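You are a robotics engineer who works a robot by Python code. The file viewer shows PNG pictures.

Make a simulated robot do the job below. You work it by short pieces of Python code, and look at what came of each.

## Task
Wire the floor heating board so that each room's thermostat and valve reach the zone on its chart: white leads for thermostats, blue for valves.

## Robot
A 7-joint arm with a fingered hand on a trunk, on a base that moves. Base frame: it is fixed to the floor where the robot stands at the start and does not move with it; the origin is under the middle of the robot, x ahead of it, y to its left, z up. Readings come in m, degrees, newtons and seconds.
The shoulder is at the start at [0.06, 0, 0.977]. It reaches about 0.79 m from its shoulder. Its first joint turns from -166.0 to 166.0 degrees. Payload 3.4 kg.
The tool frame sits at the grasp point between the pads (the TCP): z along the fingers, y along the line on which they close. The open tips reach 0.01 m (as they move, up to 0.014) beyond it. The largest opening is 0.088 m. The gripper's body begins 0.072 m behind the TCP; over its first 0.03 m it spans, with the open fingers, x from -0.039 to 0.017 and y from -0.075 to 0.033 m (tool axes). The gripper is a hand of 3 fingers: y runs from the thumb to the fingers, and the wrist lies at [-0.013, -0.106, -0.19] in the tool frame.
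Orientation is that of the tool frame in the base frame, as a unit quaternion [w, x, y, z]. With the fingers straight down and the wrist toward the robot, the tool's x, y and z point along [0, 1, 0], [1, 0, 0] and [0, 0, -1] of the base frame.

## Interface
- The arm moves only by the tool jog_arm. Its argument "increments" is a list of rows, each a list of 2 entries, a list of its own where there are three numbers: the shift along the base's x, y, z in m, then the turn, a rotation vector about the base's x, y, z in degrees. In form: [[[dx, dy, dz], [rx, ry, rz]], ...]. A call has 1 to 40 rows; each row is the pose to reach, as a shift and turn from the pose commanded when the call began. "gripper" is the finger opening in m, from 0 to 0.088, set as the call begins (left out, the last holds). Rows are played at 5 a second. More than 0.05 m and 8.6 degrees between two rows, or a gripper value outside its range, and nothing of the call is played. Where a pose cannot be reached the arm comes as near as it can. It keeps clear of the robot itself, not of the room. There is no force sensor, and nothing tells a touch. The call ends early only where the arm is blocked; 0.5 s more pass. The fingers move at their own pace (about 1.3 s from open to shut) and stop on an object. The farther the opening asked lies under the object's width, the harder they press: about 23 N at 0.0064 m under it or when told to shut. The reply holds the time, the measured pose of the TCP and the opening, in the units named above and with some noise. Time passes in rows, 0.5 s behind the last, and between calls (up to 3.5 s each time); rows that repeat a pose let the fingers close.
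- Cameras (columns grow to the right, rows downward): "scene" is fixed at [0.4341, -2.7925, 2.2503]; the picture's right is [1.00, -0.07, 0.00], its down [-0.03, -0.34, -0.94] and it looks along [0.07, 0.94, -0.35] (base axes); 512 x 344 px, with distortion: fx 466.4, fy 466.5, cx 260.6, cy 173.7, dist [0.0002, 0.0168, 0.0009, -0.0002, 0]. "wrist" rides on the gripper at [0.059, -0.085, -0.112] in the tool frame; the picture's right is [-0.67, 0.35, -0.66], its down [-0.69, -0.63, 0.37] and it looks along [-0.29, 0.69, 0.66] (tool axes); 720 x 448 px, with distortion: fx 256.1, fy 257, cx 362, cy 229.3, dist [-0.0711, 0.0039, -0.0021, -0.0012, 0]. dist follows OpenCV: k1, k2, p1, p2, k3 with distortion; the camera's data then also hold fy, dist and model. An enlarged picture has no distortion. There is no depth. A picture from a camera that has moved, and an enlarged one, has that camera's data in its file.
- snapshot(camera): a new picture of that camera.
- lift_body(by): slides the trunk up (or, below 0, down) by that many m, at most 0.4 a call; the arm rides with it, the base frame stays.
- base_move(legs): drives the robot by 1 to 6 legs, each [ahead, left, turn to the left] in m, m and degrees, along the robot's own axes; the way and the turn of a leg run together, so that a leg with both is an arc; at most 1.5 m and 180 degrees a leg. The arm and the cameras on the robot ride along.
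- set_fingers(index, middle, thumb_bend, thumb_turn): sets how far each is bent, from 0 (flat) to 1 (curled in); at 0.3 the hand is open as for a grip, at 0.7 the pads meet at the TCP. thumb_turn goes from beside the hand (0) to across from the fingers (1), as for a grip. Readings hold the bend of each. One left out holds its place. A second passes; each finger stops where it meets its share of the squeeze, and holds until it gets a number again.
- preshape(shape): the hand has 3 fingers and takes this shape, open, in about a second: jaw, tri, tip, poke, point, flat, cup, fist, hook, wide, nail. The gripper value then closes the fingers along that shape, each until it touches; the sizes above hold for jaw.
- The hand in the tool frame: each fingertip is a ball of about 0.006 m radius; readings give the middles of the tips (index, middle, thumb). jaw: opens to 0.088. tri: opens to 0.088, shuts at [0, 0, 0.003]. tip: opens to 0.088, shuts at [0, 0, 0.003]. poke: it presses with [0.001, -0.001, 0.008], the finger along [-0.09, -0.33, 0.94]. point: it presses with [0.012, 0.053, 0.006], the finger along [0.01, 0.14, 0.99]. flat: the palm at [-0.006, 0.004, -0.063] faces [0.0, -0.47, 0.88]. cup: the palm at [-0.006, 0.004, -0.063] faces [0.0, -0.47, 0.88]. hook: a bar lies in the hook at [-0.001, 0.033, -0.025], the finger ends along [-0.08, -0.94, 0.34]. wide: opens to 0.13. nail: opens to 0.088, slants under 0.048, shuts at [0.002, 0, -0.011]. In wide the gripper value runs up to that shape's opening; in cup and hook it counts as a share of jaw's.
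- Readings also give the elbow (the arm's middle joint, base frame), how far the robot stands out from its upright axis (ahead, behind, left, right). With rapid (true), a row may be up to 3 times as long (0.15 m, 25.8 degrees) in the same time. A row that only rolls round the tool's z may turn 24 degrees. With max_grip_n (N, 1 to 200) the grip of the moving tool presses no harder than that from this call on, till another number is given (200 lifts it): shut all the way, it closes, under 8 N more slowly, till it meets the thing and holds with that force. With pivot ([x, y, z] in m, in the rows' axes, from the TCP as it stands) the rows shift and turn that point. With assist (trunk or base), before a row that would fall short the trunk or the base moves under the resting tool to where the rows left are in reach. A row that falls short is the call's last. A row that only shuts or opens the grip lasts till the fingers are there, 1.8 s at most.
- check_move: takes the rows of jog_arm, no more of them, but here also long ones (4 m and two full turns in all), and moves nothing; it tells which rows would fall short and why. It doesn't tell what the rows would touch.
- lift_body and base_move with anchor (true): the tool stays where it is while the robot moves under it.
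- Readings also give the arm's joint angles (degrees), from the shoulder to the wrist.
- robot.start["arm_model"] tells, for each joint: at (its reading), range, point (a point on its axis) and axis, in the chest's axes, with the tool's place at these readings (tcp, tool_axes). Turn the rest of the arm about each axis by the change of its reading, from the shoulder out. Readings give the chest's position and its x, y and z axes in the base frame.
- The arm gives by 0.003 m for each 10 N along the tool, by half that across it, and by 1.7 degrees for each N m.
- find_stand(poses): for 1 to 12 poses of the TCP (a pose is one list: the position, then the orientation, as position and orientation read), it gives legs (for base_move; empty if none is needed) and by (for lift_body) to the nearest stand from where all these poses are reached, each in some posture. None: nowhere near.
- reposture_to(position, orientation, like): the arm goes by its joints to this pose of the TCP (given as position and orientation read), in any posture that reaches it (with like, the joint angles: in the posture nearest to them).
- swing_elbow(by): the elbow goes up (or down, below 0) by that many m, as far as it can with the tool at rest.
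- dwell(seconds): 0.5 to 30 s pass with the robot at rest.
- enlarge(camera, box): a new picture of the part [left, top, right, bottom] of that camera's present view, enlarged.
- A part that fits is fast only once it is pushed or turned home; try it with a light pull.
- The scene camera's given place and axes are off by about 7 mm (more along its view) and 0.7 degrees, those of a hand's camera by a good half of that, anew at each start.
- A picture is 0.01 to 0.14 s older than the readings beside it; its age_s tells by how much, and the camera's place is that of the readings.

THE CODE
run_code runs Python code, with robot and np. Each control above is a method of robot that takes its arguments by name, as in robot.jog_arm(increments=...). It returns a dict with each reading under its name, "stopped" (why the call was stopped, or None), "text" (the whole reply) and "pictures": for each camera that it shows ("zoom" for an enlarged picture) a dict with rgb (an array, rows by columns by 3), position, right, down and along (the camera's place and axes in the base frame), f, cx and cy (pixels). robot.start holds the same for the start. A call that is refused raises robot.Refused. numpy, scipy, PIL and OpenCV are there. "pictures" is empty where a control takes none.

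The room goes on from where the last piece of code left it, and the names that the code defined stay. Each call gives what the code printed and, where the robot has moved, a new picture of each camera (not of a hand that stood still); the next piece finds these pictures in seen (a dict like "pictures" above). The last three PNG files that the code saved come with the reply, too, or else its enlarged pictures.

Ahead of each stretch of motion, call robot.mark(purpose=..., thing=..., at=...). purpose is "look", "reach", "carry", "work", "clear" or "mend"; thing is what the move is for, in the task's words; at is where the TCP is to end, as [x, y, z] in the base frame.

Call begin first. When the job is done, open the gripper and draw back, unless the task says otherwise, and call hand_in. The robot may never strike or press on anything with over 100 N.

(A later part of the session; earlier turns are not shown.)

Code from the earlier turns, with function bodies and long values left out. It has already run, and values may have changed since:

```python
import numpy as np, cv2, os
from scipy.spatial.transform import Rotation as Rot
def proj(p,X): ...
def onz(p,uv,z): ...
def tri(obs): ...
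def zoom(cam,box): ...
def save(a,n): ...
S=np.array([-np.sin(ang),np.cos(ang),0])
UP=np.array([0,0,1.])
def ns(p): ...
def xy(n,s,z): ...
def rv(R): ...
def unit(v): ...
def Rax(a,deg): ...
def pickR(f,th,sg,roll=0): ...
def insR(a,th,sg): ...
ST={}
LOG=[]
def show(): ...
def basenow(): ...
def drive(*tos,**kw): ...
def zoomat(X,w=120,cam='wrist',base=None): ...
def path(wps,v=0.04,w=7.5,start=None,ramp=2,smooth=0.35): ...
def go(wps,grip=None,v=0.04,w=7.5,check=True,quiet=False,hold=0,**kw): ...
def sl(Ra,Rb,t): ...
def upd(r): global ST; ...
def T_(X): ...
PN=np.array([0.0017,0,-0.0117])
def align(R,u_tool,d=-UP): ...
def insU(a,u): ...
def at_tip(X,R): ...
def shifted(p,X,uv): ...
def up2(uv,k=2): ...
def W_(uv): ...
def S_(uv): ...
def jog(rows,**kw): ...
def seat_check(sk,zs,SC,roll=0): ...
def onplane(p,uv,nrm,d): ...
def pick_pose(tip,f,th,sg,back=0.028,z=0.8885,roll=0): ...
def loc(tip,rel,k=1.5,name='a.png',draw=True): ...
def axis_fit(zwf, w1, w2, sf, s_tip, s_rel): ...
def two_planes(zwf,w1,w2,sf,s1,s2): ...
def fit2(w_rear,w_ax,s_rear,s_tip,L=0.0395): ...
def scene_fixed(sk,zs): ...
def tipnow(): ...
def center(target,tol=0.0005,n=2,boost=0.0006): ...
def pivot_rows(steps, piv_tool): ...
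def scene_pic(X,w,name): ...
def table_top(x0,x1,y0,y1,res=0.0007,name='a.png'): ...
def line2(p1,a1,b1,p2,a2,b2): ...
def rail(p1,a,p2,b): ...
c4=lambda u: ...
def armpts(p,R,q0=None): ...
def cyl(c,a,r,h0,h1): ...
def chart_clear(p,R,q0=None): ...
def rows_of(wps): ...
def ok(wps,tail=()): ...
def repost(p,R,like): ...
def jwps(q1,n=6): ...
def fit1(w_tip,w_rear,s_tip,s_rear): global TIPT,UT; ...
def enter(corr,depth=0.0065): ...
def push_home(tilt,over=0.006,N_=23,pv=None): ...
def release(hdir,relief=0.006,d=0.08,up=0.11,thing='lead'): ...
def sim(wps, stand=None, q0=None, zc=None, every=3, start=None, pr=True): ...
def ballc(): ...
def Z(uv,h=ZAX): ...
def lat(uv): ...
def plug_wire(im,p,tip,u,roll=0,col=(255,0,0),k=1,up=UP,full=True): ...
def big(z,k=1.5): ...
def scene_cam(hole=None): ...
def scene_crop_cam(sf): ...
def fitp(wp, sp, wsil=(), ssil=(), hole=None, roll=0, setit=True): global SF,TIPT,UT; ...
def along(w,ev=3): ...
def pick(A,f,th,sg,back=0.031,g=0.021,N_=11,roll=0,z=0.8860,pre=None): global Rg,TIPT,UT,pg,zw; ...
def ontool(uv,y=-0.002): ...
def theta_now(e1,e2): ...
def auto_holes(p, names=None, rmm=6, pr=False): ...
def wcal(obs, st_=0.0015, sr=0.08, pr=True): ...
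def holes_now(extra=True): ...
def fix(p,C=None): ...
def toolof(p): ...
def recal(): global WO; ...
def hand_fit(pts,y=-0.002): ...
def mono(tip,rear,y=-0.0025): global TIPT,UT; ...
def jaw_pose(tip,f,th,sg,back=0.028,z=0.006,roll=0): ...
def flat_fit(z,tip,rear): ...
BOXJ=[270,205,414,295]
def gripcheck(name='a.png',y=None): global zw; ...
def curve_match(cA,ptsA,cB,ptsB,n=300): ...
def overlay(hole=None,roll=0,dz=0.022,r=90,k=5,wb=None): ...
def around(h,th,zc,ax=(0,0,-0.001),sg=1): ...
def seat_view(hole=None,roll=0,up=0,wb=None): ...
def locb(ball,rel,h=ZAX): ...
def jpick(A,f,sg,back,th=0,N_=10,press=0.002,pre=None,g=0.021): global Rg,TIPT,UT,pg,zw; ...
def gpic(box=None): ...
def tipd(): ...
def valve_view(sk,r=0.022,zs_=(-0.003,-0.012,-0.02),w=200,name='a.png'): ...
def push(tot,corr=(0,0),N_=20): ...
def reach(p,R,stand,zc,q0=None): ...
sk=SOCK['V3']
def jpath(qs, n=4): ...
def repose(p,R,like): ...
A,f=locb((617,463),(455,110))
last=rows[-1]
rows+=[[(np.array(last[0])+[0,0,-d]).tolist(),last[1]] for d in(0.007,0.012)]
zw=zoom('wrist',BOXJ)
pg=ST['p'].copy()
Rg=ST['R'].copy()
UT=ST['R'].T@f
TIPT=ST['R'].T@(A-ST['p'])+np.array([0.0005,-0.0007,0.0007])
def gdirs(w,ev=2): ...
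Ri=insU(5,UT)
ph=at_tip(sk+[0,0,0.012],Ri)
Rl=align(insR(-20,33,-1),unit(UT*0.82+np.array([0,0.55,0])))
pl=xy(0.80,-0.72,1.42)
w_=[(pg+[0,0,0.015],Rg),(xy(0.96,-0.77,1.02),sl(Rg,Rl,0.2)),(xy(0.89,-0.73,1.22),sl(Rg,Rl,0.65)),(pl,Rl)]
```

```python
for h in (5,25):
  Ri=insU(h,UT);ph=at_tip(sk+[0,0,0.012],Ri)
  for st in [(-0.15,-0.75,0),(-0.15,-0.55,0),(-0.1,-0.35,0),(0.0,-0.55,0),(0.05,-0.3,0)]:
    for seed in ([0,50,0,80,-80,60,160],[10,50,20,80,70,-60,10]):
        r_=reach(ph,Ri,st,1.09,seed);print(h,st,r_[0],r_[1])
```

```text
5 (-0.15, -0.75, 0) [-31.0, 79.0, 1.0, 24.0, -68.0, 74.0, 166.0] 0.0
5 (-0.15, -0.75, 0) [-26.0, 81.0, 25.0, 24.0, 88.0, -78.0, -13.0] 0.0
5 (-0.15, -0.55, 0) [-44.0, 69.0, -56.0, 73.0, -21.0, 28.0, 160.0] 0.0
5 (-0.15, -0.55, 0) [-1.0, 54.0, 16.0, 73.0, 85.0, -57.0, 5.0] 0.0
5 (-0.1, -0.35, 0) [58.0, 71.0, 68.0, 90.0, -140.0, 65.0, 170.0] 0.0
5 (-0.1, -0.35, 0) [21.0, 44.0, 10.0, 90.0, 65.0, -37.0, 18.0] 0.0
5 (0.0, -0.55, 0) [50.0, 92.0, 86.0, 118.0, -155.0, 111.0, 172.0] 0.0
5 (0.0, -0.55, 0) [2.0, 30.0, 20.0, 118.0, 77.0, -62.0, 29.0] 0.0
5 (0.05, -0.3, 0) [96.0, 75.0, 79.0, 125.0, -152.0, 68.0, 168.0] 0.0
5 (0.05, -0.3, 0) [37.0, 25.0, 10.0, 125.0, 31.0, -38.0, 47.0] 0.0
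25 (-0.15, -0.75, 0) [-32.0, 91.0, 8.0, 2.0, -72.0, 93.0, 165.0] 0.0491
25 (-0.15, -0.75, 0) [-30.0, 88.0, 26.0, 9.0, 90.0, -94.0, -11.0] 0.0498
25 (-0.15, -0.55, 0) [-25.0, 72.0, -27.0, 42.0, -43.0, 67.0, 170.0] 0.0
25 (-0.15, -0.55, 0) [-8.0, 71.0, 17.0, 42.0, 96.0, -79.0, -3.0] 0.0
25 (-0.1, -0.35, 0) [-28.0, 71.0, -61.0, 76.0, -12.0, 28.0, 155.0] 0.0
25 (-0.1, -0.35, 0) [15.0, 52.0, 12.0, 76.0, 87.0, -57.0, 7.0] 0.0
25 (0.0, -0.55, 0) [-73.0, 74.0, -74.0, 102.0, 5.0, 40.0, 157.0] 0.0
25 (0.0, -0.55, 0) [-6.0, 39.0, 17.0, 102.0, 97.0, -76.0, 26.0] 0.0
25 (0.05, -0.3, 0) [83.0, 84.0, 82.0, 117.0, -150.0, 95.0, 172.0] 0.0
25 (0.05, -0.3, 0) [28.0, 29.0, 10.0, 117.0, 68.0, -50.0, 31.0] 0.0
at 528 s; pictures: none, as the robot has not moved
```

```python
Rl=align(insR(0,33,-1),unit(UT*0.85+np.array([0,-0.52,0])))
pl=xy(0.84,-0.72,1.42)
r_=reach(pl,Rl,basenow(),1.09,[5,35,15,60,40,-40,0]);print(r_)
w_=[(pg+[0,0,0.015],Rg)]+jpath([r_[0]],5)[:-1]+[(pl,Rl)]
gdirs(w_);print(ok(w_));qe=sim(w_,every=2)
w2=[(pg+[0,0,0.015],Rg),(xy(0.97,-0.78,1.02),sl(Rg,Rl,0.2)),(xy(0.92,-0.74,1.22),sl(Rg,Rl,0.65)),(pl,Rl)]
gdirs(w2,3);print(ok(w2));qe=sim(w2,every=2)
```

```text
([-24.0, 34.0, 18.0, 33.0, 85.0, -84.0, -69.0], np.float64(0.0), np.float64(0.0), 'elb', [0.45, -0.73, 1.29], 'wr', [0.67, -0.58, 1.44])
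0 [ 1.   -0.8   0.89] g along -0.0 finger -0.0 outward 1.0
2 [ 1.01 -0.79  0.95] g along -0.04 finger -0.19 outward 0.98
4 [ 1.05 -0.75  1.01] g along -0.08 finger -0.4 outward 0.91
6 [ 1.05 -0.72  1.08] g along -0.08 finger -0.6 outward 0.79
8 [ 1.05 -0.71  1.16] g along -0.05 finger -0.76 outward 0.65
10 [ 1.05 -0.7   1.24] g along 0.03 finger -0.88 outward 0.47
12 [ 1.02 -0.7   1.31] g along 0.17 finger -0.95 outward 0.28
14 [ 0.98 -0.7   1.36] g along 0.33 finger -0.94 outward 0.12
16 [ 0.94 -0.71  1.4 ] g along 0.52 finger -0.86 outward 0.01
18 [ 0.89 -0.72  1.42] g along 0.7 finger -0.71 outward -0.02
20 [ 0.85 -0.72  1.42] g along 0.83 finger -0.56 outward -0.01
21 [ 0.84 -0.72  1.42] g along 0.85 finger -0.52 outward -0.0
(True, 'every row is in reach')
0 [ -1.  72.  -1.  39.  15.  21. -65.] err 0.000 elb [ 0.55 -0.81  1.14] wr [ 0.85 -0.81  1.06]
2 [  0.  65.   4.  47.  18.  11. -66.] err 0.000 elb [ 0.54 -0.81  1.17] wr [ 0.84 -0.79  1.09]
4 [ -4.  68.   2.  37.  21.   5. -61.] err 0.000 elb [ 0.55 -0.79  1.16] wr [ 0.85 -0.76  1.11]
6 [ -6.  62.   5.  42.  24.  -7. -59.] err 0.000 elb [ 0.54 -0.78  1.18] wr [ 0.84 -0.74  1.15]
8 [-10.  57.   2.  43.  34. -16. -58.] err 0.000 elb [ 0.53 -0.77  1.2 ] wr [ 0.83 -0.71  1.18]
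10 [-13.  58.   0.  34.  51. -22. -66.] err 0.000 elb [ 0.53 -0.75  1.2 ] wr [ 0.83 -0.68  1.22]
12 [-16.  53.   3.  35.  59. -34. -67.] err 0.000 elb [ 0.51 -0.75  1.22] wr [ 0.81 -0.66  1.27]
14 [-18.  48.   5.  35.  65. -45. -68.] err 0.000 elb [ 0.5  -0.74  1.24] wr [ 0.78 -0.63  1.31]
16 [-20.  43.   9.  34.  73. -58. -69.] err 0.000 elb [ 0.48 -0.73  1.26] wr [ 0.75 -0.61  1.36]
18 [-22.  38.  12.  36.  80. -71. -68.] err 0.000 elb [ 0.46 -0.73  1.28] wr [ 0.71 -0.59  1.4 ]
20 [-24.  34.  15.  34.  86. -82. -68.] err 0.000 elb [ 0.45 -0.73  1.29] wr [ 0.68 -0.58  1.44]
21 [-25.  33.  16.  34.  87. -84. -68.] err 0.000 elb [ 0.45 -0.73  1.29] wr [ 0.67 -0.58  1.44]
0 [ 1.   -0.8   0.89] g along -0.0 finger -0.0 outward 1.0
3 [ 0.98 -0.79  0.99] g along 0.06 finger -0.25 outward 0.97
6 [ 0.96 -0.77  1.08] g along 0.19 finger -0.49 outward 0.85
9 [ 0.94 -0.75  1.15] g along 0.35 finger -0.66 outward 0.67
12 [ 0.92 -0.74  1.22] g along 0.54 finger -0.72 outward 0.44
15 [ 0.88 -0.73  1.32] g along 0.71 finger -0.67 outward 0.21
18 [ 0.85 -0.72  1.41] g along 0.84 finger -0.55 outward 0.02
19 [ 0.84 -0.72  1.42] g along 0.85 finger -0.52 outward -0.0
(True, 'every row is in reach')
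0 [ -1.  72.  -1.  39.  15.  21. -65.] err 0.000 elb [ 0.55 -0.81  1.14] wr [ 0.85 -0.81  1.06]
2 [ -2.  57.  -1.  58.  19.  11. -59.] err 0.000 elb [ 0.53 -0.8   1.2 ] wr [ 0.83 -0.8   1.1 ]
4 [ -8.  44.  -7.  72.  25.   2. -49.] err 0.000 elb [ 0.5  -0.78  1.25] wr [ 0.79 -0.78  1.15]
6 [-21.  37. -21.  79.  35.  -4. -40.] err 0.000 elb [ 0.47 -0.76  1.28] wr [ 0.77 -0.76  1.18]
8 [-40.  37. -44.  83.  53.  -6. -35.] err 0.000 elb [ 0.44 -0.71  1.28] wr [ 0.75 -0.73  1.21]
10 [-62.  58. -84.  84.  82.   9. -23.] err 0.000 elb [ 0.43 -0.63  1.23] wr [ 0.73 -0.7   1.24]
12 [ -64.   75. -107.   81.   71.   24.   18.] err 0.000 elb [ 0.43 -0.6   1.17] wr [ 0.72 -0.67  1.27]
14 [ -61.   80. -121.   74.   63.   38.   44.] err 0.000 elb [ 0.44 -0.6   1.15] wr [ 0.7  -0.64  1.32]
16 [ -56.   77. -132.   62.   57.   54.   64.] err 0.000 elb [ 0.45 -0.62  1.17] wr [ 0.69 -0.61  1.38]
18 [ -49.   68. -138.   41.   52.   69.   80.] err 0.000 elb [ 0.46 -0.65  1.21] wr [ 0.68 -0.59  1.43]
19 [ -47.   64. -138.   34.   52.   73.   84.] err 0.000 elb [ 0.46 -0.66  1.23] wr [ 0.67 -0.58  1.44]
at 528 s; pictures: scene, wrist
```

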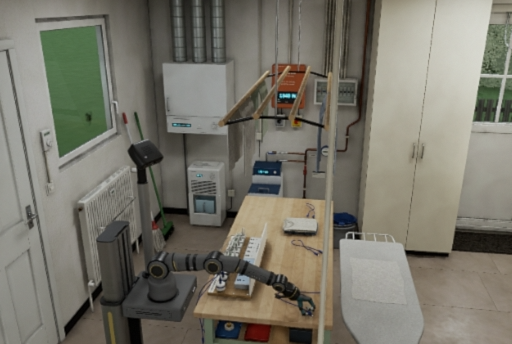

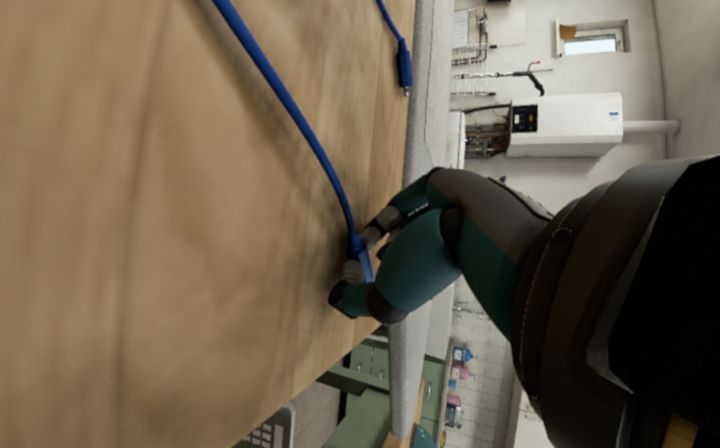

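```python
pl=xy(0.82,-0.72,1.42)
r_=reach(pl,Rl,basenow(),1.09,[-20,30,15,45,80,-80,-65]);print(r_)
wj=jpath([[-4,47,0,66,22,-12,-62],r_[0]],3)
w_=[(pg+[0,0,0.015],Rg)]+wj[:-1]+[(pl,Rl)]
gdirs(w_,3);print(ok(w_));qe=sim(w_,every=3)
Ri=insU(8,UT);ph=at_tip(sk+[0,0,0.012],Ri)
sim([(xy(0.38,-0.53,1.27),sl(Rl,Ri,0.35)),(xy(0.42,-0.56,1.09),sl(Rl,Ri,0.75)),(ph+[0,0,0.04],Ri),(ph,Ri)],stand=(-0.13,-0.53,0),q0=qe,zc=1.09)
assert qe[5]<-50 and ok(w_)[0]
robot.mark(purpose='carry',thing='blue lead plug to valve 3 (STUDY) socket',at=(sk+[0,0,0.03]).tolist())
g0=gpic(BOXJ)
go(w_);g1=gpic(BOXJ);save(np.hstack([g0,g1]),'c.png');print(tipd())
```

```text
([-25.0, 26.0, 13.0, 45.0, 89.0, -85.0, -64.0], np.float64(0.0), np.float64(0.0), 'elb', [0.42, -0.74, 1.31], 'wr', [0.65, -0.58, 1.44])
0 [ 1.   -0.8   0.89] g along -0.0 finger -0.0 outward 1.0
3 [ 1.02 -0.79  0.99] g along -0.13 finger -0.27 outward 0.95
6 [ 1.01 -0.78  1.11] g along -0.19 finger -0.55 outward 0.81
9 [ 1.   -0.75  1.22] g along -0.08 finger -0.81 outward 0.58
12 [ 0.99 -0.73  1.32] g along 0.12 finger -0.94 outward 0.31
15 [ 0.93 -0.73  1.39] g along 0.4 finger -0.92 outward 0.08
18 [ 0.87 -0.73  1.42] g along 0.7 finger -0.72 outward 0.0
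21 [ 0.82 -0.72  1.42] g along 0.85 finger -0.52 outward -0.0
21 [ 0.82 -0.72  1.42] g along 0.85 finger -0.52 outward -0.0
(True, 'every row is in reach')
0 [ -1.  72.  -1.  39.  15.  21. -65.] err 0.000 elb [ 0.55 -0.81  1.14] wr [ 0.85 -0.81  1.06]
3 [ -2.  58.  -0.  55.  18.   2. -63.] err 0.000 elb [ 0.53 -0.8   1.2 ] wr [ 0.83 -0.79  1.11]
6 [ -5.  44.   0.  68.  23. -16. -59.] err 0.000 elb [ 0.5  -0.79  1.26] wr [ 0.8  -0.77  1.17]
9 [-11.  38.  -2.  67.  38. -28. -60.] err 0.000 elb [ 0.48 -0.77  1.27] wr [ 0.78 -0.72  1.23]
12 [-16.  39.   1.  54.  56. -40. -65.] err 0.000 elb [ 0.48 -0.76  1.27] wr [ 0.78 -0.67  1.28]
15 [-19.  33.   4.  53.  67. -56. -64.] err 0.000 elb [ 0.45 -0.75  1.29] wr [ 0.74 -0.63  1.35]
18 [-23.  29.  10.  49.  81. -73. -65.] err 0.000 elb [ 0.43 -0.74  1.3 ] wr [ 0.69 -0.6   1.4 ]
21 [-25.  26.  13.  46.  89. -84. -64.] err 0.000 elb [ 0.42 -0.74  1.31] wr [ 0.65 -0.58  1.44]
0 [-24.  21.  13.  53.  91. -84. -60.] err 0.000 elb [ 0.04 -0.47  1.32] wr [ 0.28 -0.31  1.44]
3 [-18.   0.  12.  91.  97. -78. -40.] err 0.000 elb [-0.04 -0.51  1.35] wr [ 0.23 -0.36  1.38]
6 [-15.  -4.   9. 112.  98. -70. -19.] err 0.000 elb [-0.05 -0.52  1.35] wr [ 0.23 -0.4   1.29]
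9 [-13.   8.   7. 118.  93. -64.   2.] err 0.000 elb [-0.   -0.51  1.34] wr [ 0.25 -0.42  1.19]
12 [ -9.  29.   4.  99.  92. -57.   7.] err 0.000 elb [ 0.09 -0.5   1.3 ] wr [ 0.34 -0.44  1.14]
15 [ -8.  48.   4.  80.  93. -53.   7.] err 0.000 elb [ 0.15 -0.5   1.24] wr [ 0.41 -0.45  1.08]
16 [ -8.  50.   3.  79.  92. -53.   9.] err 0.000 elb [ 0.15 -0.5   1.23] wr [ 0.41 -0.45  1.06]
t 534.0 stop None tcp ns [ 0.8195 -0.7202  1.4163] gap 0.0071 q [-24.3, 25.2, 13.7, 47.4, 89.4, -83.8, -62.9] elbow [ 0.42 -0.74  1.32] base [ 0.233 -0.809] -0.1
  tips [[0.003, 0.0092, -0.0106], [-0.0071, -0.0017, -0.0463], [0.0014, -0.0115, -0.0111]] bend [0.74, 0.98, 0.5, 1.0] out [0.59, 0.275, 0.284, 0.27]
  err mm [-0.5 -0.2 -3.7] deg [0.1  0.02 0.26] rows 22
20.7
at 534 s; pictures: scene, wrist, c.png
```

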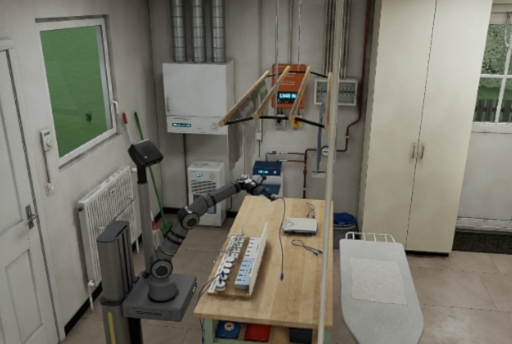

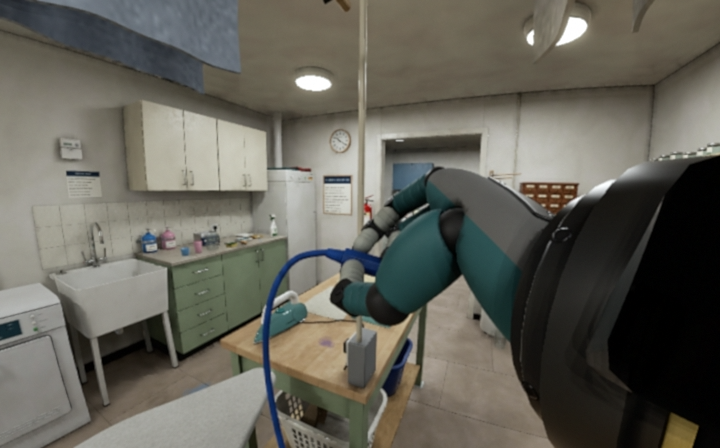

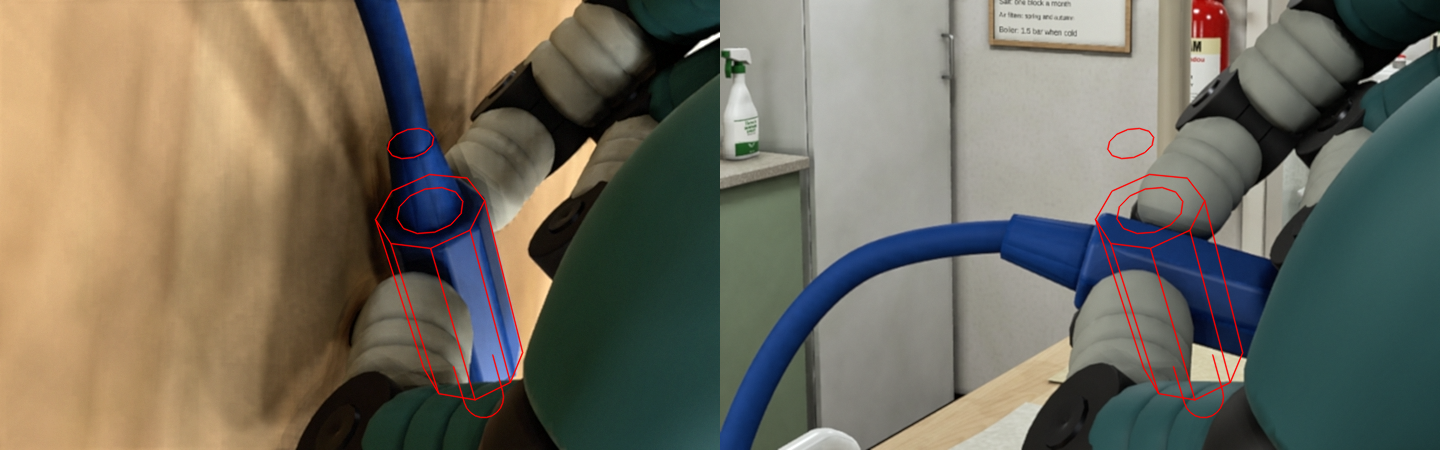

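```python
zw=zoom('wrist',BOXJ);a_,b_=hand_fit([(287*1.5,236*1.5),(540*1.5,308*1.5)]);UT=ST['R'].T@unit(b_-a_);print('u',UT,'relief',T_(a_),'pinch',T_(a_+unit(b_-a_)*0.018))
zs=zoom('scene',[190,220,340,321]);save(cv2.resize(zs['rgb'],None,fx=2,fy=2,interpolation=cv2.INTER_CUBIC),'a.png')
s0=fix(robot.snapshot(camera='scene')['pictures']['scene']);hang=onplane(s0,(282,279),S,-0.705);print('hang',ns(hang),ns(hang-ST['p']))
Rend=pickR(xy(0.75,-0.66,0),15,-1);pend=xy(0.92,-0.79,0.895)
pA=xy(0.535,-0.835,1.35)
print(reach(pA,ST['R'],basenow(),1.09));print(reach(pend,Rend,basenow(),1.09,[0,75,0,36,15,21,-65]))
```

```text
u [-0.7122  0.     -0.702 ] relief [14.6 -2.   5.3] pinch [ 1.8 -2.  -7.4]
hang [ 0.8545 -0.705   0.9986] [ 0.035   0.0153 -0.4176]
([-28.0, -49.0, 13.0, 128.0, 104.0, -86.0, -55.0], np.float64(0.0), np.float64(0.0), 'elb', [0.13, -0.88, 1.29], 'wr', [0.37, -0.7, 1.37])
([10.0, 59.0, 12.0, 60.0, 24.0, 31.0, -78.0], np.float64(0.0), np.float64(0.0), 'elb', [0.53, -0.84, 1.2], 'wr', [0.82, -0.85, 1.08])
at 538 s; pictures: a.png
```

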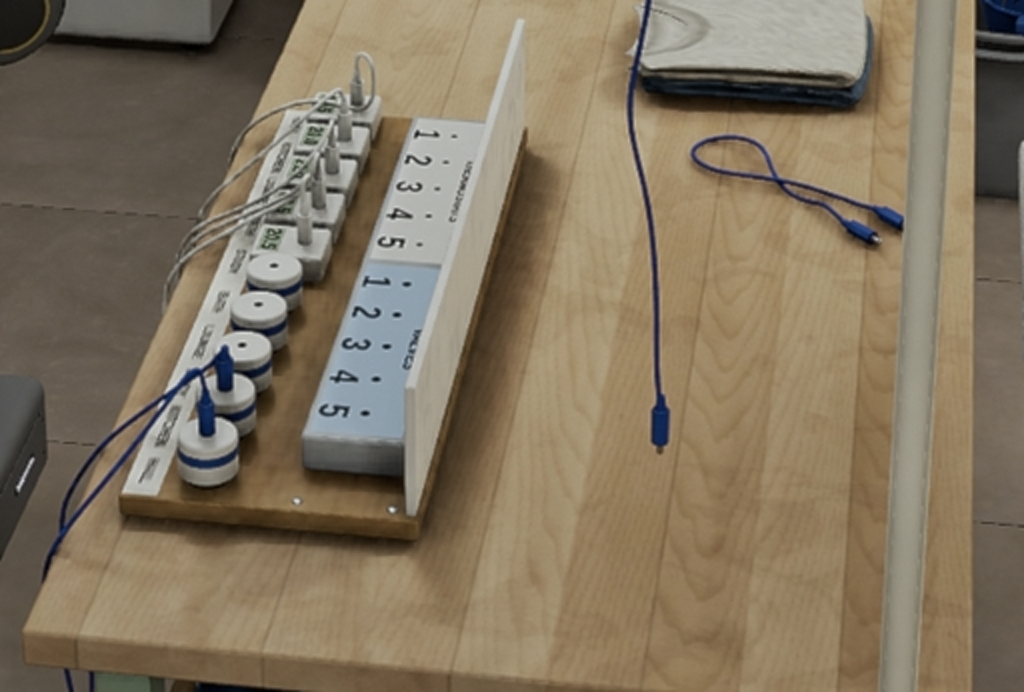

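```python
Rl_=ST['R'].copy();pA=xy(0.565,-0.825,1.345);pend=xy(0.92,-0.765,0.892)
d=pA-ST['p'];n_=13;prof=np.minimum(np.arange(1,n_+1),np.arange(n_,0,-1)).astype(float);u_=np.cumsum(prof)/prof.sum()
rowsA=[[(d*t+xy(0,-0.02,0.02)*np.sin(np.pi*t)).tolist(),[0,0,0]] for t in u_]
qA=sim([(pA,Rl_)],pr=False)
wB=[(xy(0.58,-0.825,1.305),sl(Rl_,Rend,0.03)),(xy(0.68,-0.825,1.22),sl(Rl_,Rend,0.25)),(xy(0.81,-0.815,1.085),sl(Rl_,Rend,0.6)),(xy(0.895,-0.785,0.965),sl(Rl_,Rend,0.92)),(pend,Rend)]
qe=sim(wB,q0=qA,every=2)
t=ok([(pA,Rl_)]+wB);print(t,len(path(wB,v=0.03,start=(pA,Rl_))))
```

```text
0 [-25. -44.  13. 129. 103. -81. -50.] err 0.000 elb [ 0.15 -0.87  1.3 ] wr [ 0.4  -0.69  1.36]
2 [-26. -44.   8. 139.  97. -71. -47.] err 0.000 elb [ 0.15 -0.87  1.3 ] wr [ 0.42 -0.71  1.31]
4 [-25. -38.  -2. 142.  84. -54. -47.] err 0.000 elb [ 0.17 -0.87  1.32] wr [ 0.46 -0.74  1.28]
6 [-24. -29. -11. 141.  67. -38. -43.] err 0.000 elb [ 0.21 -0.85  1.33] wr [ 0.5  -0.77  1.25]
8 [-27. -17. -22. 136.  41. -26. -31.] err 0.000 elb [ 0.26 -0.84  1.35] wr [ 0.54 -0.8   1.22]
10 [-38.  -4. -40. 128.   0. -18.  -0.] err 0.000 elb [ 0.32 -0.82  1.35] wr [ 0.59 -0.83  1.2 ]
12 [-31.  12. -40. 117. -50. -21.  45.] err 0.000 elb [ 0.38 -0.79  1.34] wr [ 0.64 -0.84  1.18]
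14 [-23.  25. -34. 104. -78. -27.  65.] err 0.000 elb [ 0.43 -0.77  1.31] wr [ 0.69 -0.85  1.17]
16 [-20.  38. -33.  88. -96. -35.  77.] err 0.000 elb [ 0.47 -0.76  1.28] wr [ 0.75 -0.85  1.15]
18 [ -17.   55.  -33.   70. -104.  -41.   83.] err 0.000 elb [ 0.52 -0.76  1.22] wr [ 0.8  -0.83  1.11]
20 [ -16.   63.  -33.   60. -106.  -43.   85.] err 0.000 elb [ 0.53 -0.76  1.18] wr [ 0.82 -0.82  1.08]
(True, 'every row is in reach') 23
at 541 s; pictures: scene, wrist
```

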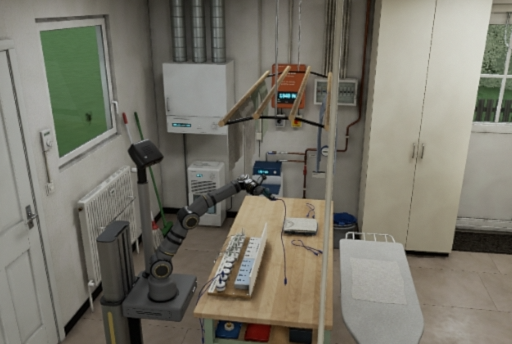

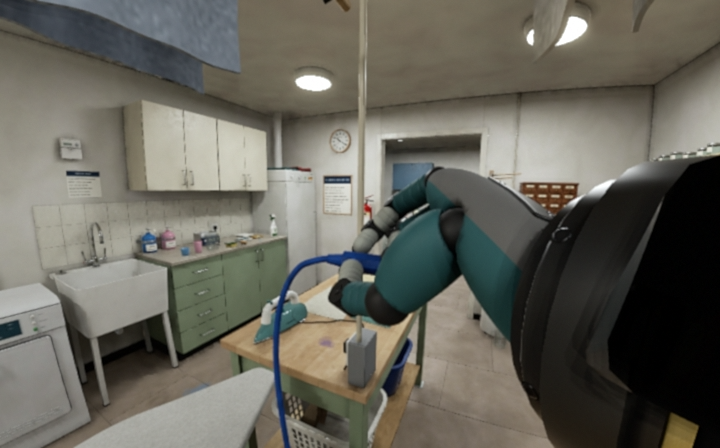

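```python
best=wB
for yw in (-12,-20,-28,12,20):
    wt=[(p_,Rax(UP,yw*k_)@R_) for (p_,R_),k_ in zip(wB,(0.1,0.7,1,0.3,0))]
    q_=sim(wt,q0=qA,pr=False)
    if q_[5]>0 and abs(q_[2])<60 and ok([(pA,Rl_)]+wt)[0]: best=wt;print('yaw',yw,q_.round());break
robot.mark(purpose='mend',thing='blue lead whose plug pivoted in the pinch: lay it down to grip anew',at=pend.tolist())
rowsB=path(best,v=0.03,start=(pA,Rl_));rows=rowsA+[[(np.array(a)+d).tolist(),b] for a,b in rowsB]
print(len(rows));t=robot.check_move(increments=rows)['text'];assert t.startswith('every'),t
upd(robot.jog_arm(increments=rows));show();g1=gpic(BOXJ);save(g1,'c.png')
zs=zoom('scene',[190,260,310,341]);save(cv2.resize(zs['rgb'],None,fx=2,fy=2,interpolation=cv2.INTER_CUBIC),'a.png')
```

```text
yaw -12 [ 29.  73.  59.  60. -50.  35. -37.]
37
t 552.4 stop None tcp ns [ 0.9214 -0.7662  0.8929] gap 0.0002 q [29.0, 74.0, 60.4, 59.3, -51.1, 35.3, -37.4] elbow [ 0.53 -0.91  1.15] base [ 0.233 -0.809] -0.1
  tips [[0.0035, 0.0031, -0.0104], [-0.0076, -0.0035, -0.0431], [0.0027, -0.0052, -0.0126]] bend [0.76, 0.96, 0.55, 1.0] out [0.718, 0.275, 0.28, 0.27]
at 553 s; pictures: scene, wrist, c.png, a.png
```

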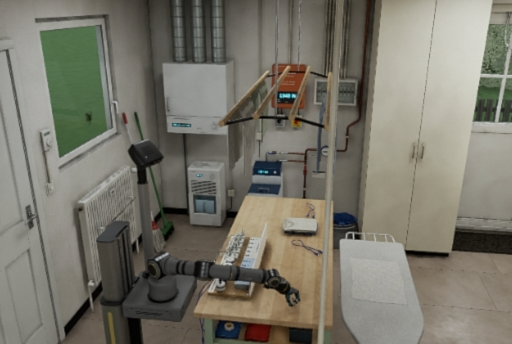

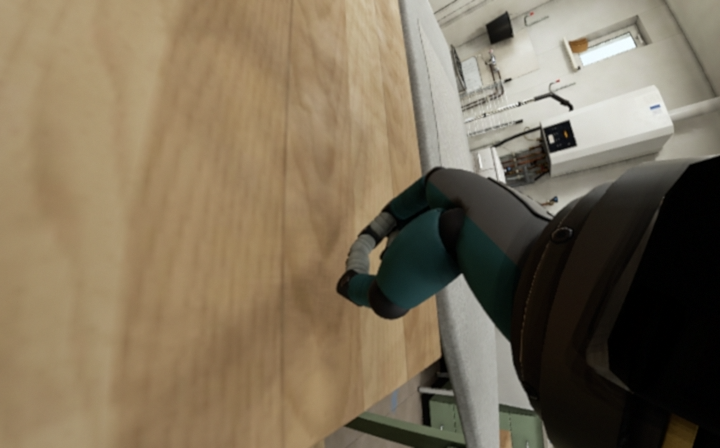

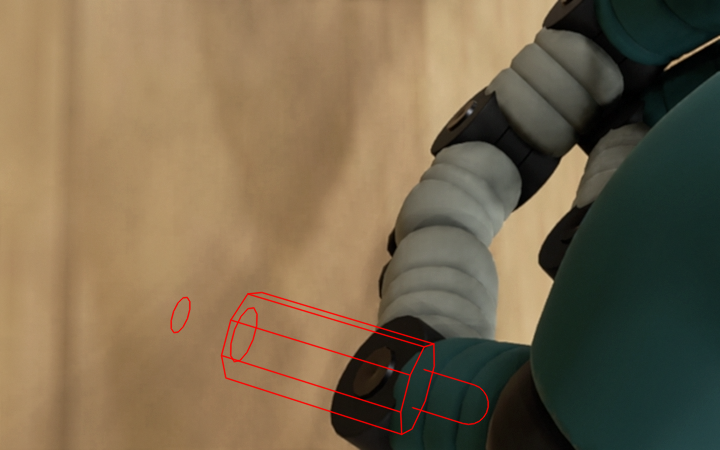

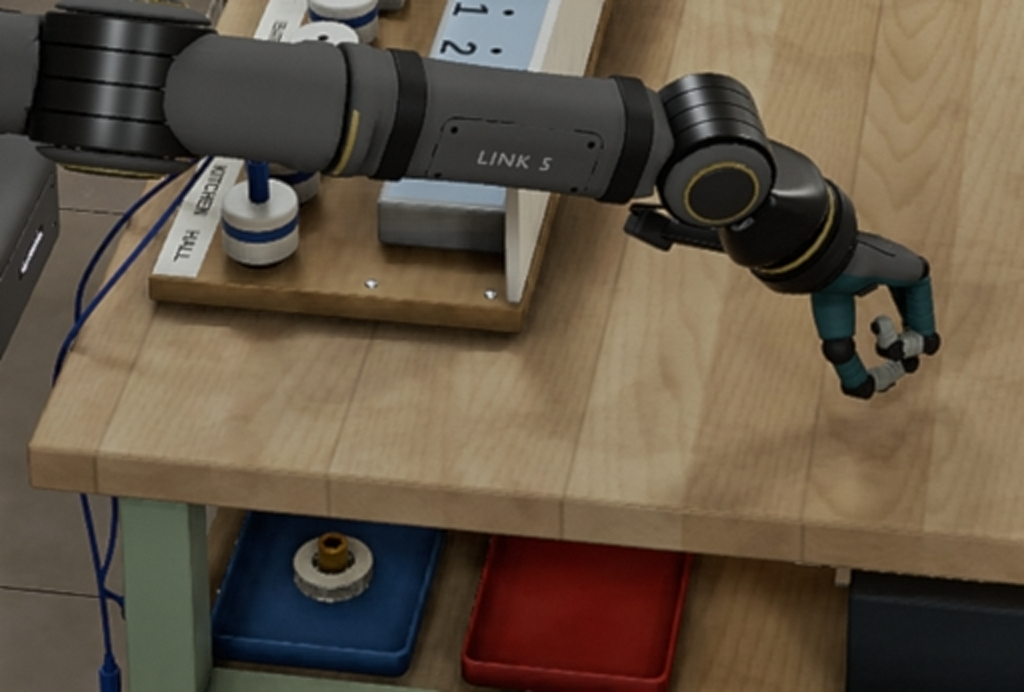

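```python
Ls=[L for L in LOG if 520<L['time_s']<553];print([L['time_s'] for L in Ls])
w534=fix([L for L in LOG if abs(L['time_s']-534)<0.1][0]['w']);w525=fix([L for L in LOG if abs(L['time_s']-525.5)<0.1][0]['w']);w523=fix([L for L in LOG if abs(L['time_s']-523.1)<0.1][0]['w'])
for px in [(221,340),(362,408),(425,290),(360,385)]: print(px,ns(onz(w534,px,0.88)).round(2))
print(ns(onz(w523,(143,224),0.88)).round(2),tri([(w534,(221,340)),(w523,(143,224))]))
save(cv2.resize(w525['rgb'],None,fx=1.5,fy=1.5),'a.png')
s0=robot.snapshot(camera='scene')['pictures']['scene'];save(cv2.resize(s0['rgb'][240:,100:420],None,fx=4,fy=4,interpolation=cv2.INTER_CUBIC),'b.png')
```

```text
[523.1, 525.5, 527.4, 528.1, 534.0, 552.4]
(221, 340) [ 1.61 -1.18  0.88]
(362, 408) [ 0.98 -1.13  0.88]
(425, 290) [ 0.98 -2.06  0.88]
(360, 385) [ 1.02 -1.2   0.88]
[ 1.53 -1.15  0.88] (array([ 1.3791, -1.5452,  0.8337]), [0.0053205589877338, 0.005320558987734032])
at 553 s; pictures: a.png, b.png
```

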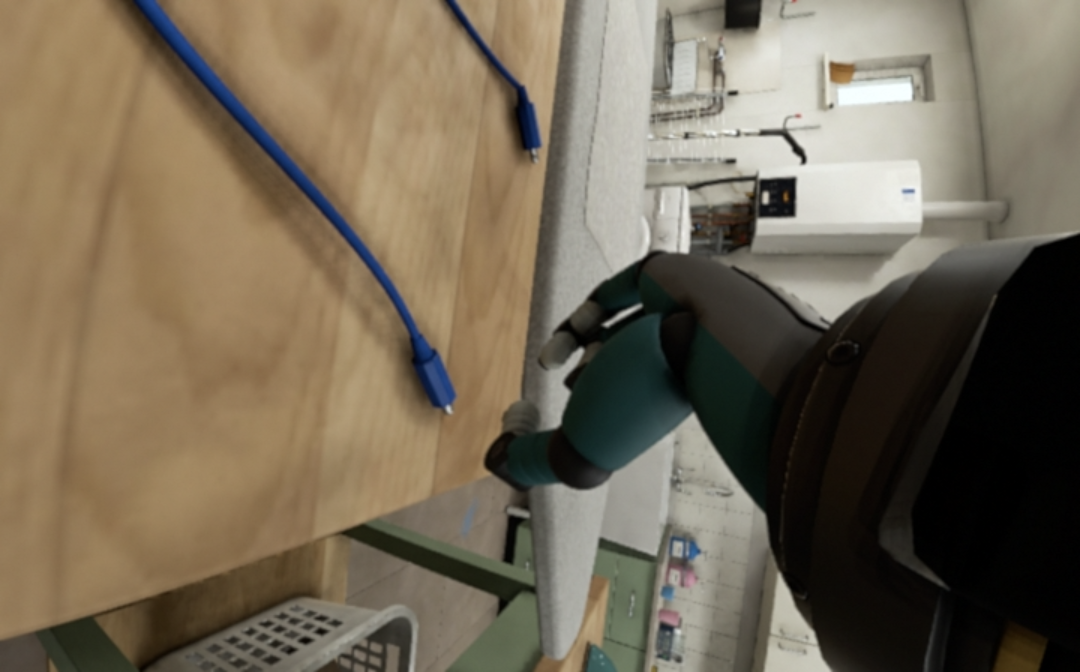

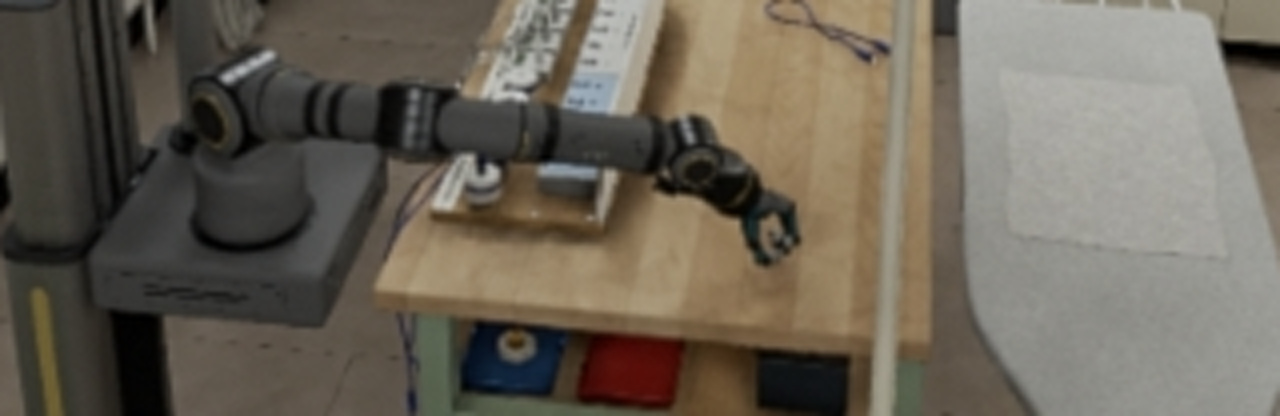

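```python
CA=np.array([-0.29,0.69,0.66]);CP=np.array([0.059,-0.085,-0.112])
Rk=align(ST['R'],unit(CA),unit(xy(0.25,0.3,-1)));pk=xy(0.56,-1.05,1.14)-Rk@CP;print(ns(pk),np.degrees(np.linalg.norm(rv(Rk@ST['R'].T))))
w_=[(ST['p']+xy(-0.03,-0.03,0.07),sl(ST['R'],Rk,0.15)),(pk,Rk)];sim(w_);print(ok(w_))
robot.mark(purpose='mend',thing='find the blue lead that slipped off the table',at=pk.tolist())
go(w_,grip=0.021)
save(cv2.resize(ST['w']['rgb'],None,fx=1.5,fy=1.5,interpolation=cv2.INTER_CUBIC),'a.png')
```

```text
[ 0.5956 -1.0344  0.9926] 39.60525883105738
0 [ 30.  73.  61.  60. -50.  37. -38.] err 0.000 elb [ 0.53 -0.91  1.15] wr [ 0.82 -0.83  1.09]
3 [ 40.  65.  68.  64. -44.  54. -43.] err 0.000 elb [ 0.5  -0.94  1.19] wr [ 0.81 -0.87  1.17]
6 [ 55.  60.  72.  74. -38.  68. -49.] err 0.000 elb [ 0.45 -0.98  1.21] wr [ 0.76 -0.95  1.19]
9 [ 71.  56.  74.  83. -35.  78. -57.] err 0.000 elb [ 0.4  -1.01  1.23] wr [ 0.71 -1.02  1.2 ]
12 [ 85.  54.  75.  88. -34.  86. -66.] err 0.000 elb [ 0.35 -1.02  1.24] wr [ 0.65 -1.08  1.2 ]
13 [ 86.  53.  75.  89. -35.  87. -67.] err 0.000 elb [ 0.34 -1.02  1.24] wr [ 0.64 -1.08  1.2 ]
(True, 'every row is in reach')
t 557.0 stop None tcp ns [ 0.5939 -1.0339  0.9916] gap 0.0211 q [86.2, 53.4, 74.9, 88.6, -34.8, 87.0, -66.8] elbow [ 0.34 -1.02  1.24] base [ 0.233 -0.809] -0.1
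  tips [[0.0019, 0.0162, -0.0114], [-0.0082, -0.0021, -0.0405], [0.0024, -0.0169, -0.012]] bend [0.71, 0.93, 0.5, 1.0] out [0.454, 0.275, 0.28, 0.322]
  err mm [-1.7  0.5 -1. ] deg [-0.05  0.02  0.  ] rows 14
at 557 s; pictures: scene, wrist, a.png
```

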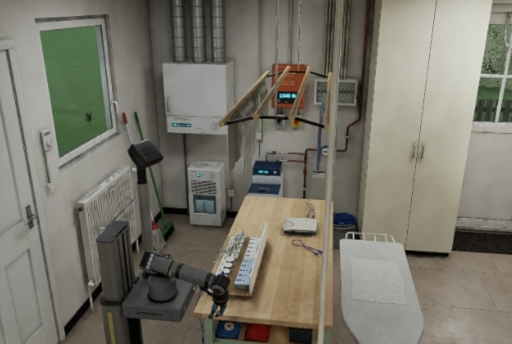

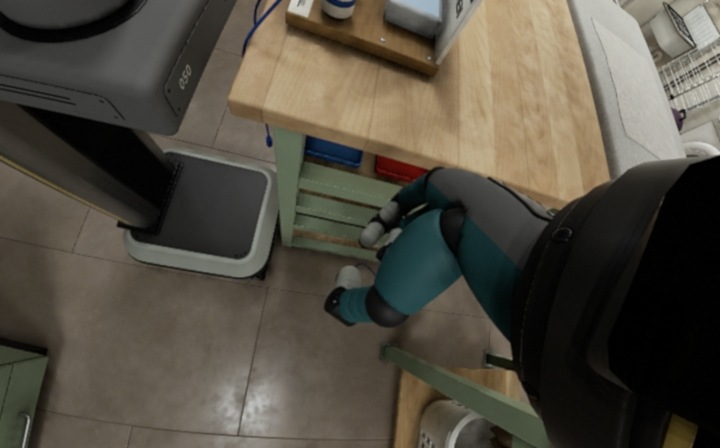

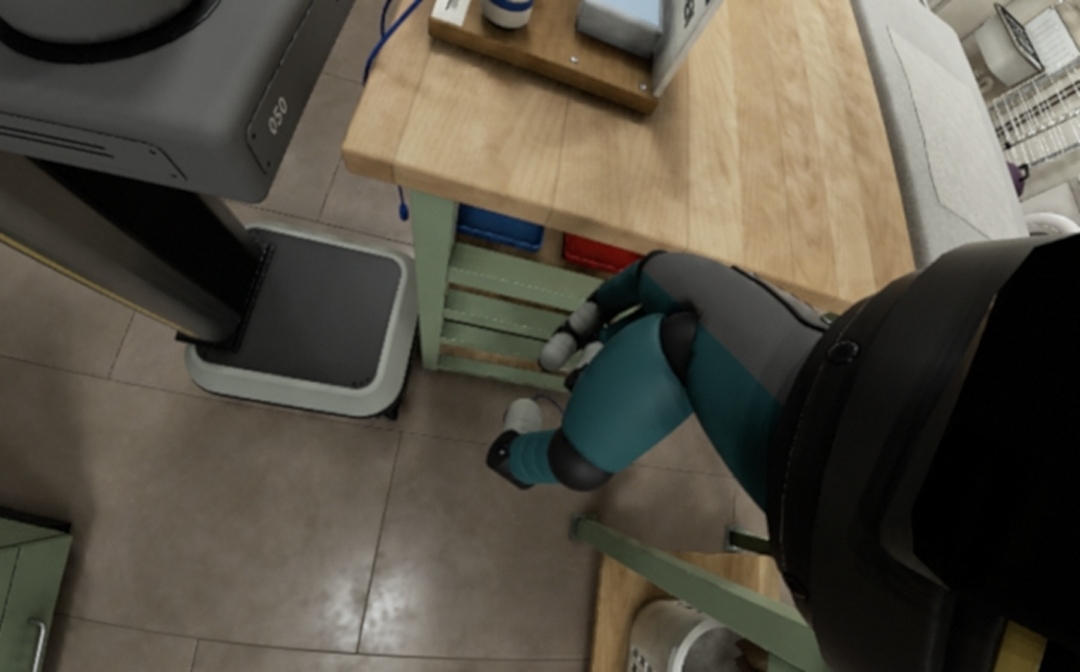

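```python
w557=fix(ST['w'])
for nm,px in dict(cord=(365,266),leg2=(385,356),leg2b=(487,366),cab=(47,352),leg1=(287,246),basecorner=(262,277),shelf2=(402,372)).items(): print(nm,ns(onz(w557,px,0.0)).round(3))
zw=zoom('wrist',[300,230,444,320]);save(np.clip(big(zw)*1.8,0,255).astype(np.uint8),'a.png')
for z_ in (0.1,0.2,0.3): print(z_,ns(onz(w557,(402,372),z_)).round(2),ns(onz(w557,(47,352),z_)).round(2))
```

```text
cord [ 0.885 -0.881  0.   ]
leg2 [ 1.027 -1.264  0.   ]
leg2b [ 1.586 -1.287  0.   ]
cab [-0.244 -1.393  0.   ]
leg1 [ 0.522 -0.851  0.   ]
basecorner [ 0.447 -0.998  0.   ]
shelf2 [ 1.116 -1.327  0.   ]
0.1 [ 1.07 -1.3   0.1 ] [-0.17 -1.36  0.1 ]
0.2 [ 1.02 -1.28  0.2 ] [-0.1  -1.33  0.2 ]
0.3 [ 0.97 -1.26  0.3 ] [-0.03 -1.3   0.3 ]
at 557 s; pictures: a.png
```

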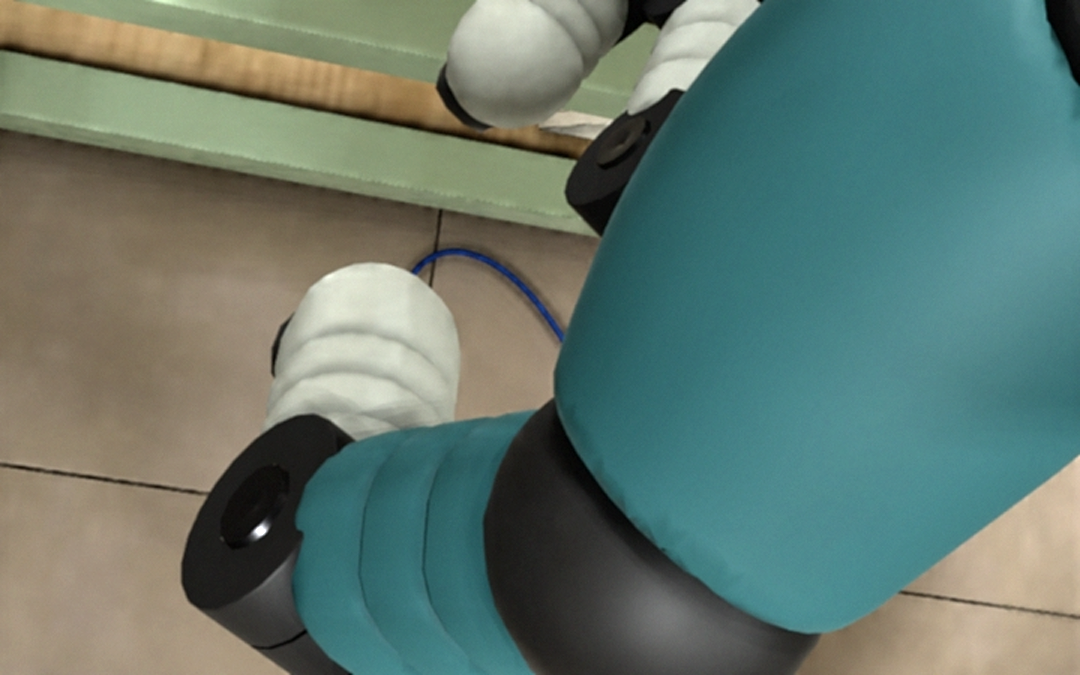

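```python
robot.mark(purpose='mend',thing='blue lead that fell on the floor',at=xy(0.85,-0.98,0.005).tolist())
drive((0.21,-1.19,0),(0.36,-1.20,0))
w=fix(ST['w']);print(proj(w,xy(0.9,-0.95,0)))
zw=zoomat(xy(0.9,-0.98,0),144);save(np.clip(big(zw)*1.4,0,255).astype(np.uint8),'a.png')
```

```text
t 560.6 stop None tcp ns [ 0.7189 -1.4265  0.9917] gap 0.0211 q [86.2, 53.4, 74.9, 88.6, -34.8, 87.0, -66.8] elbow [ 0.47 -1.41  1.24] base [ 0.355 -1.199] -0.1
  tips [[0.0019, 0.0162, -0.0114], [-0.0082, -0.0021, -0.0405], [0.0024, -0.0169, -0.012]] bend [0.71, 0.93, 0.5, 1.0] out [0.455, 0.272, 0.278, 0.322]
[[351.7984 196.8268]]
at 561 s; pictures: scene, wrist, a.png
```

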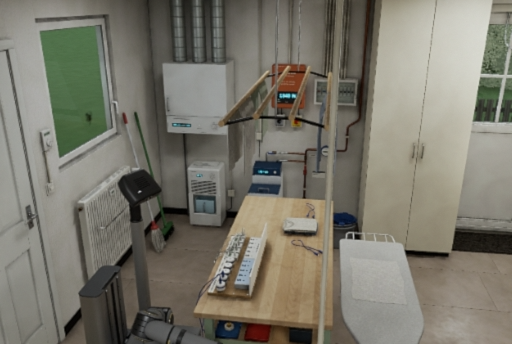

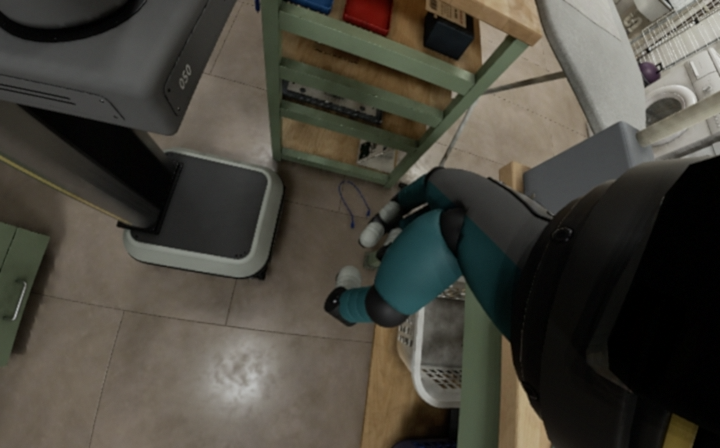

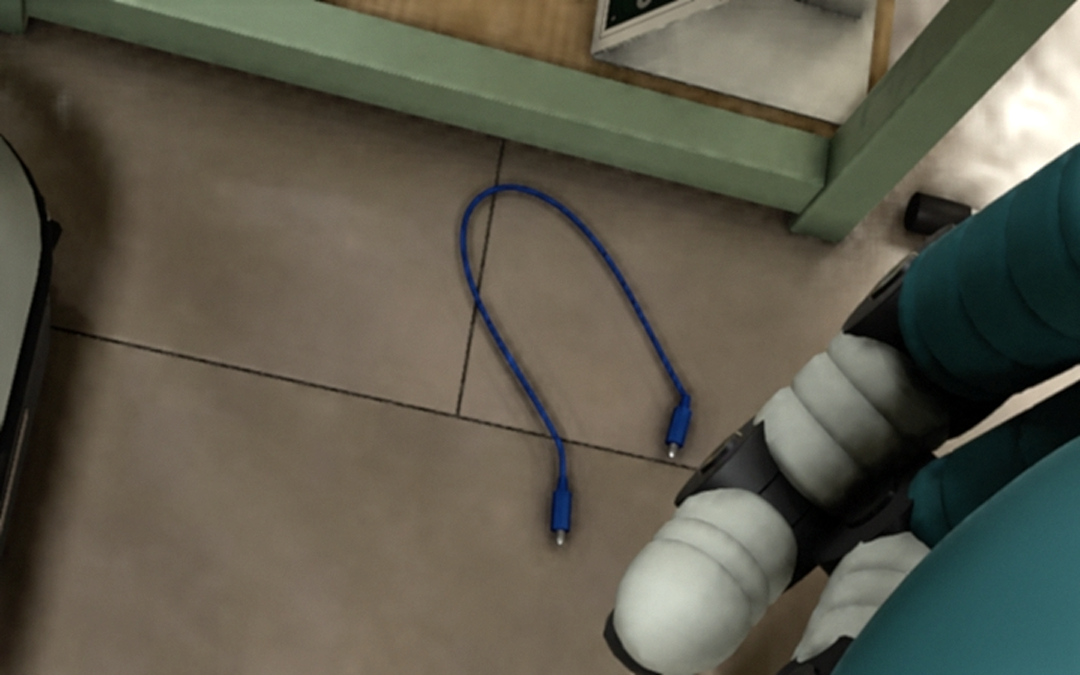

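```python
A,f=locb((560,539),(563,477),h=0.006);A2,f2=locb((672,452),(686,396),h=0.006)
w561=fix(ST['w'])
for px in [(510,188),(462,240),(500,345),(835,241),(0,30)]: print(px,ns(onz(fix(zw),W_(px),0.003)).round(3))
print('leg2',ns(onz(w561,(372,262),0)).round(3))
for nm,(pa,pb) in dict(cab=((47,352),(49,237))).items():
    X,e=tri([(w557,pa),(w561,pb)]);print(nm,ns(X),e)
for px in [(500,168),(497,420),(520,163)]: print(px,ns(onz(w561,px,0.835)).round(3))
```

```text
tip [ 0.9243 -1.1145  0.006 ] len 43.9 f [ 0.087  -0.9962  0.    ]
tip [ 0.9902 -1.0412  0.006 ] len 43.5 f [-0.1196 -0.9928  0.    ]
(510, 188) [ 0.859 -0.879  0.003]
(462, 240) [ 0.833 -0.923  0.003]
(500, 345) [ 0.868 -0.99   0.003]
(835, 241) [ 1.09  -0.86   0.003]
(0, 30) [ 0.525 -0.855  0.003]
leg2 [ 1.04  -1.251  0.   ]
cab [-0.2227 -1.3835  0.0335] [0.0015768723549057593, 0.0015768723549056533]
(500, 168) [ 0.994 -1.199  0.835]
(497, 420) [ 0.983 -1.582  0.835]
(520, 163) [ 1.042 -1.175  0.835]
at 561 s; pictures: none, as the robot has not moved
```

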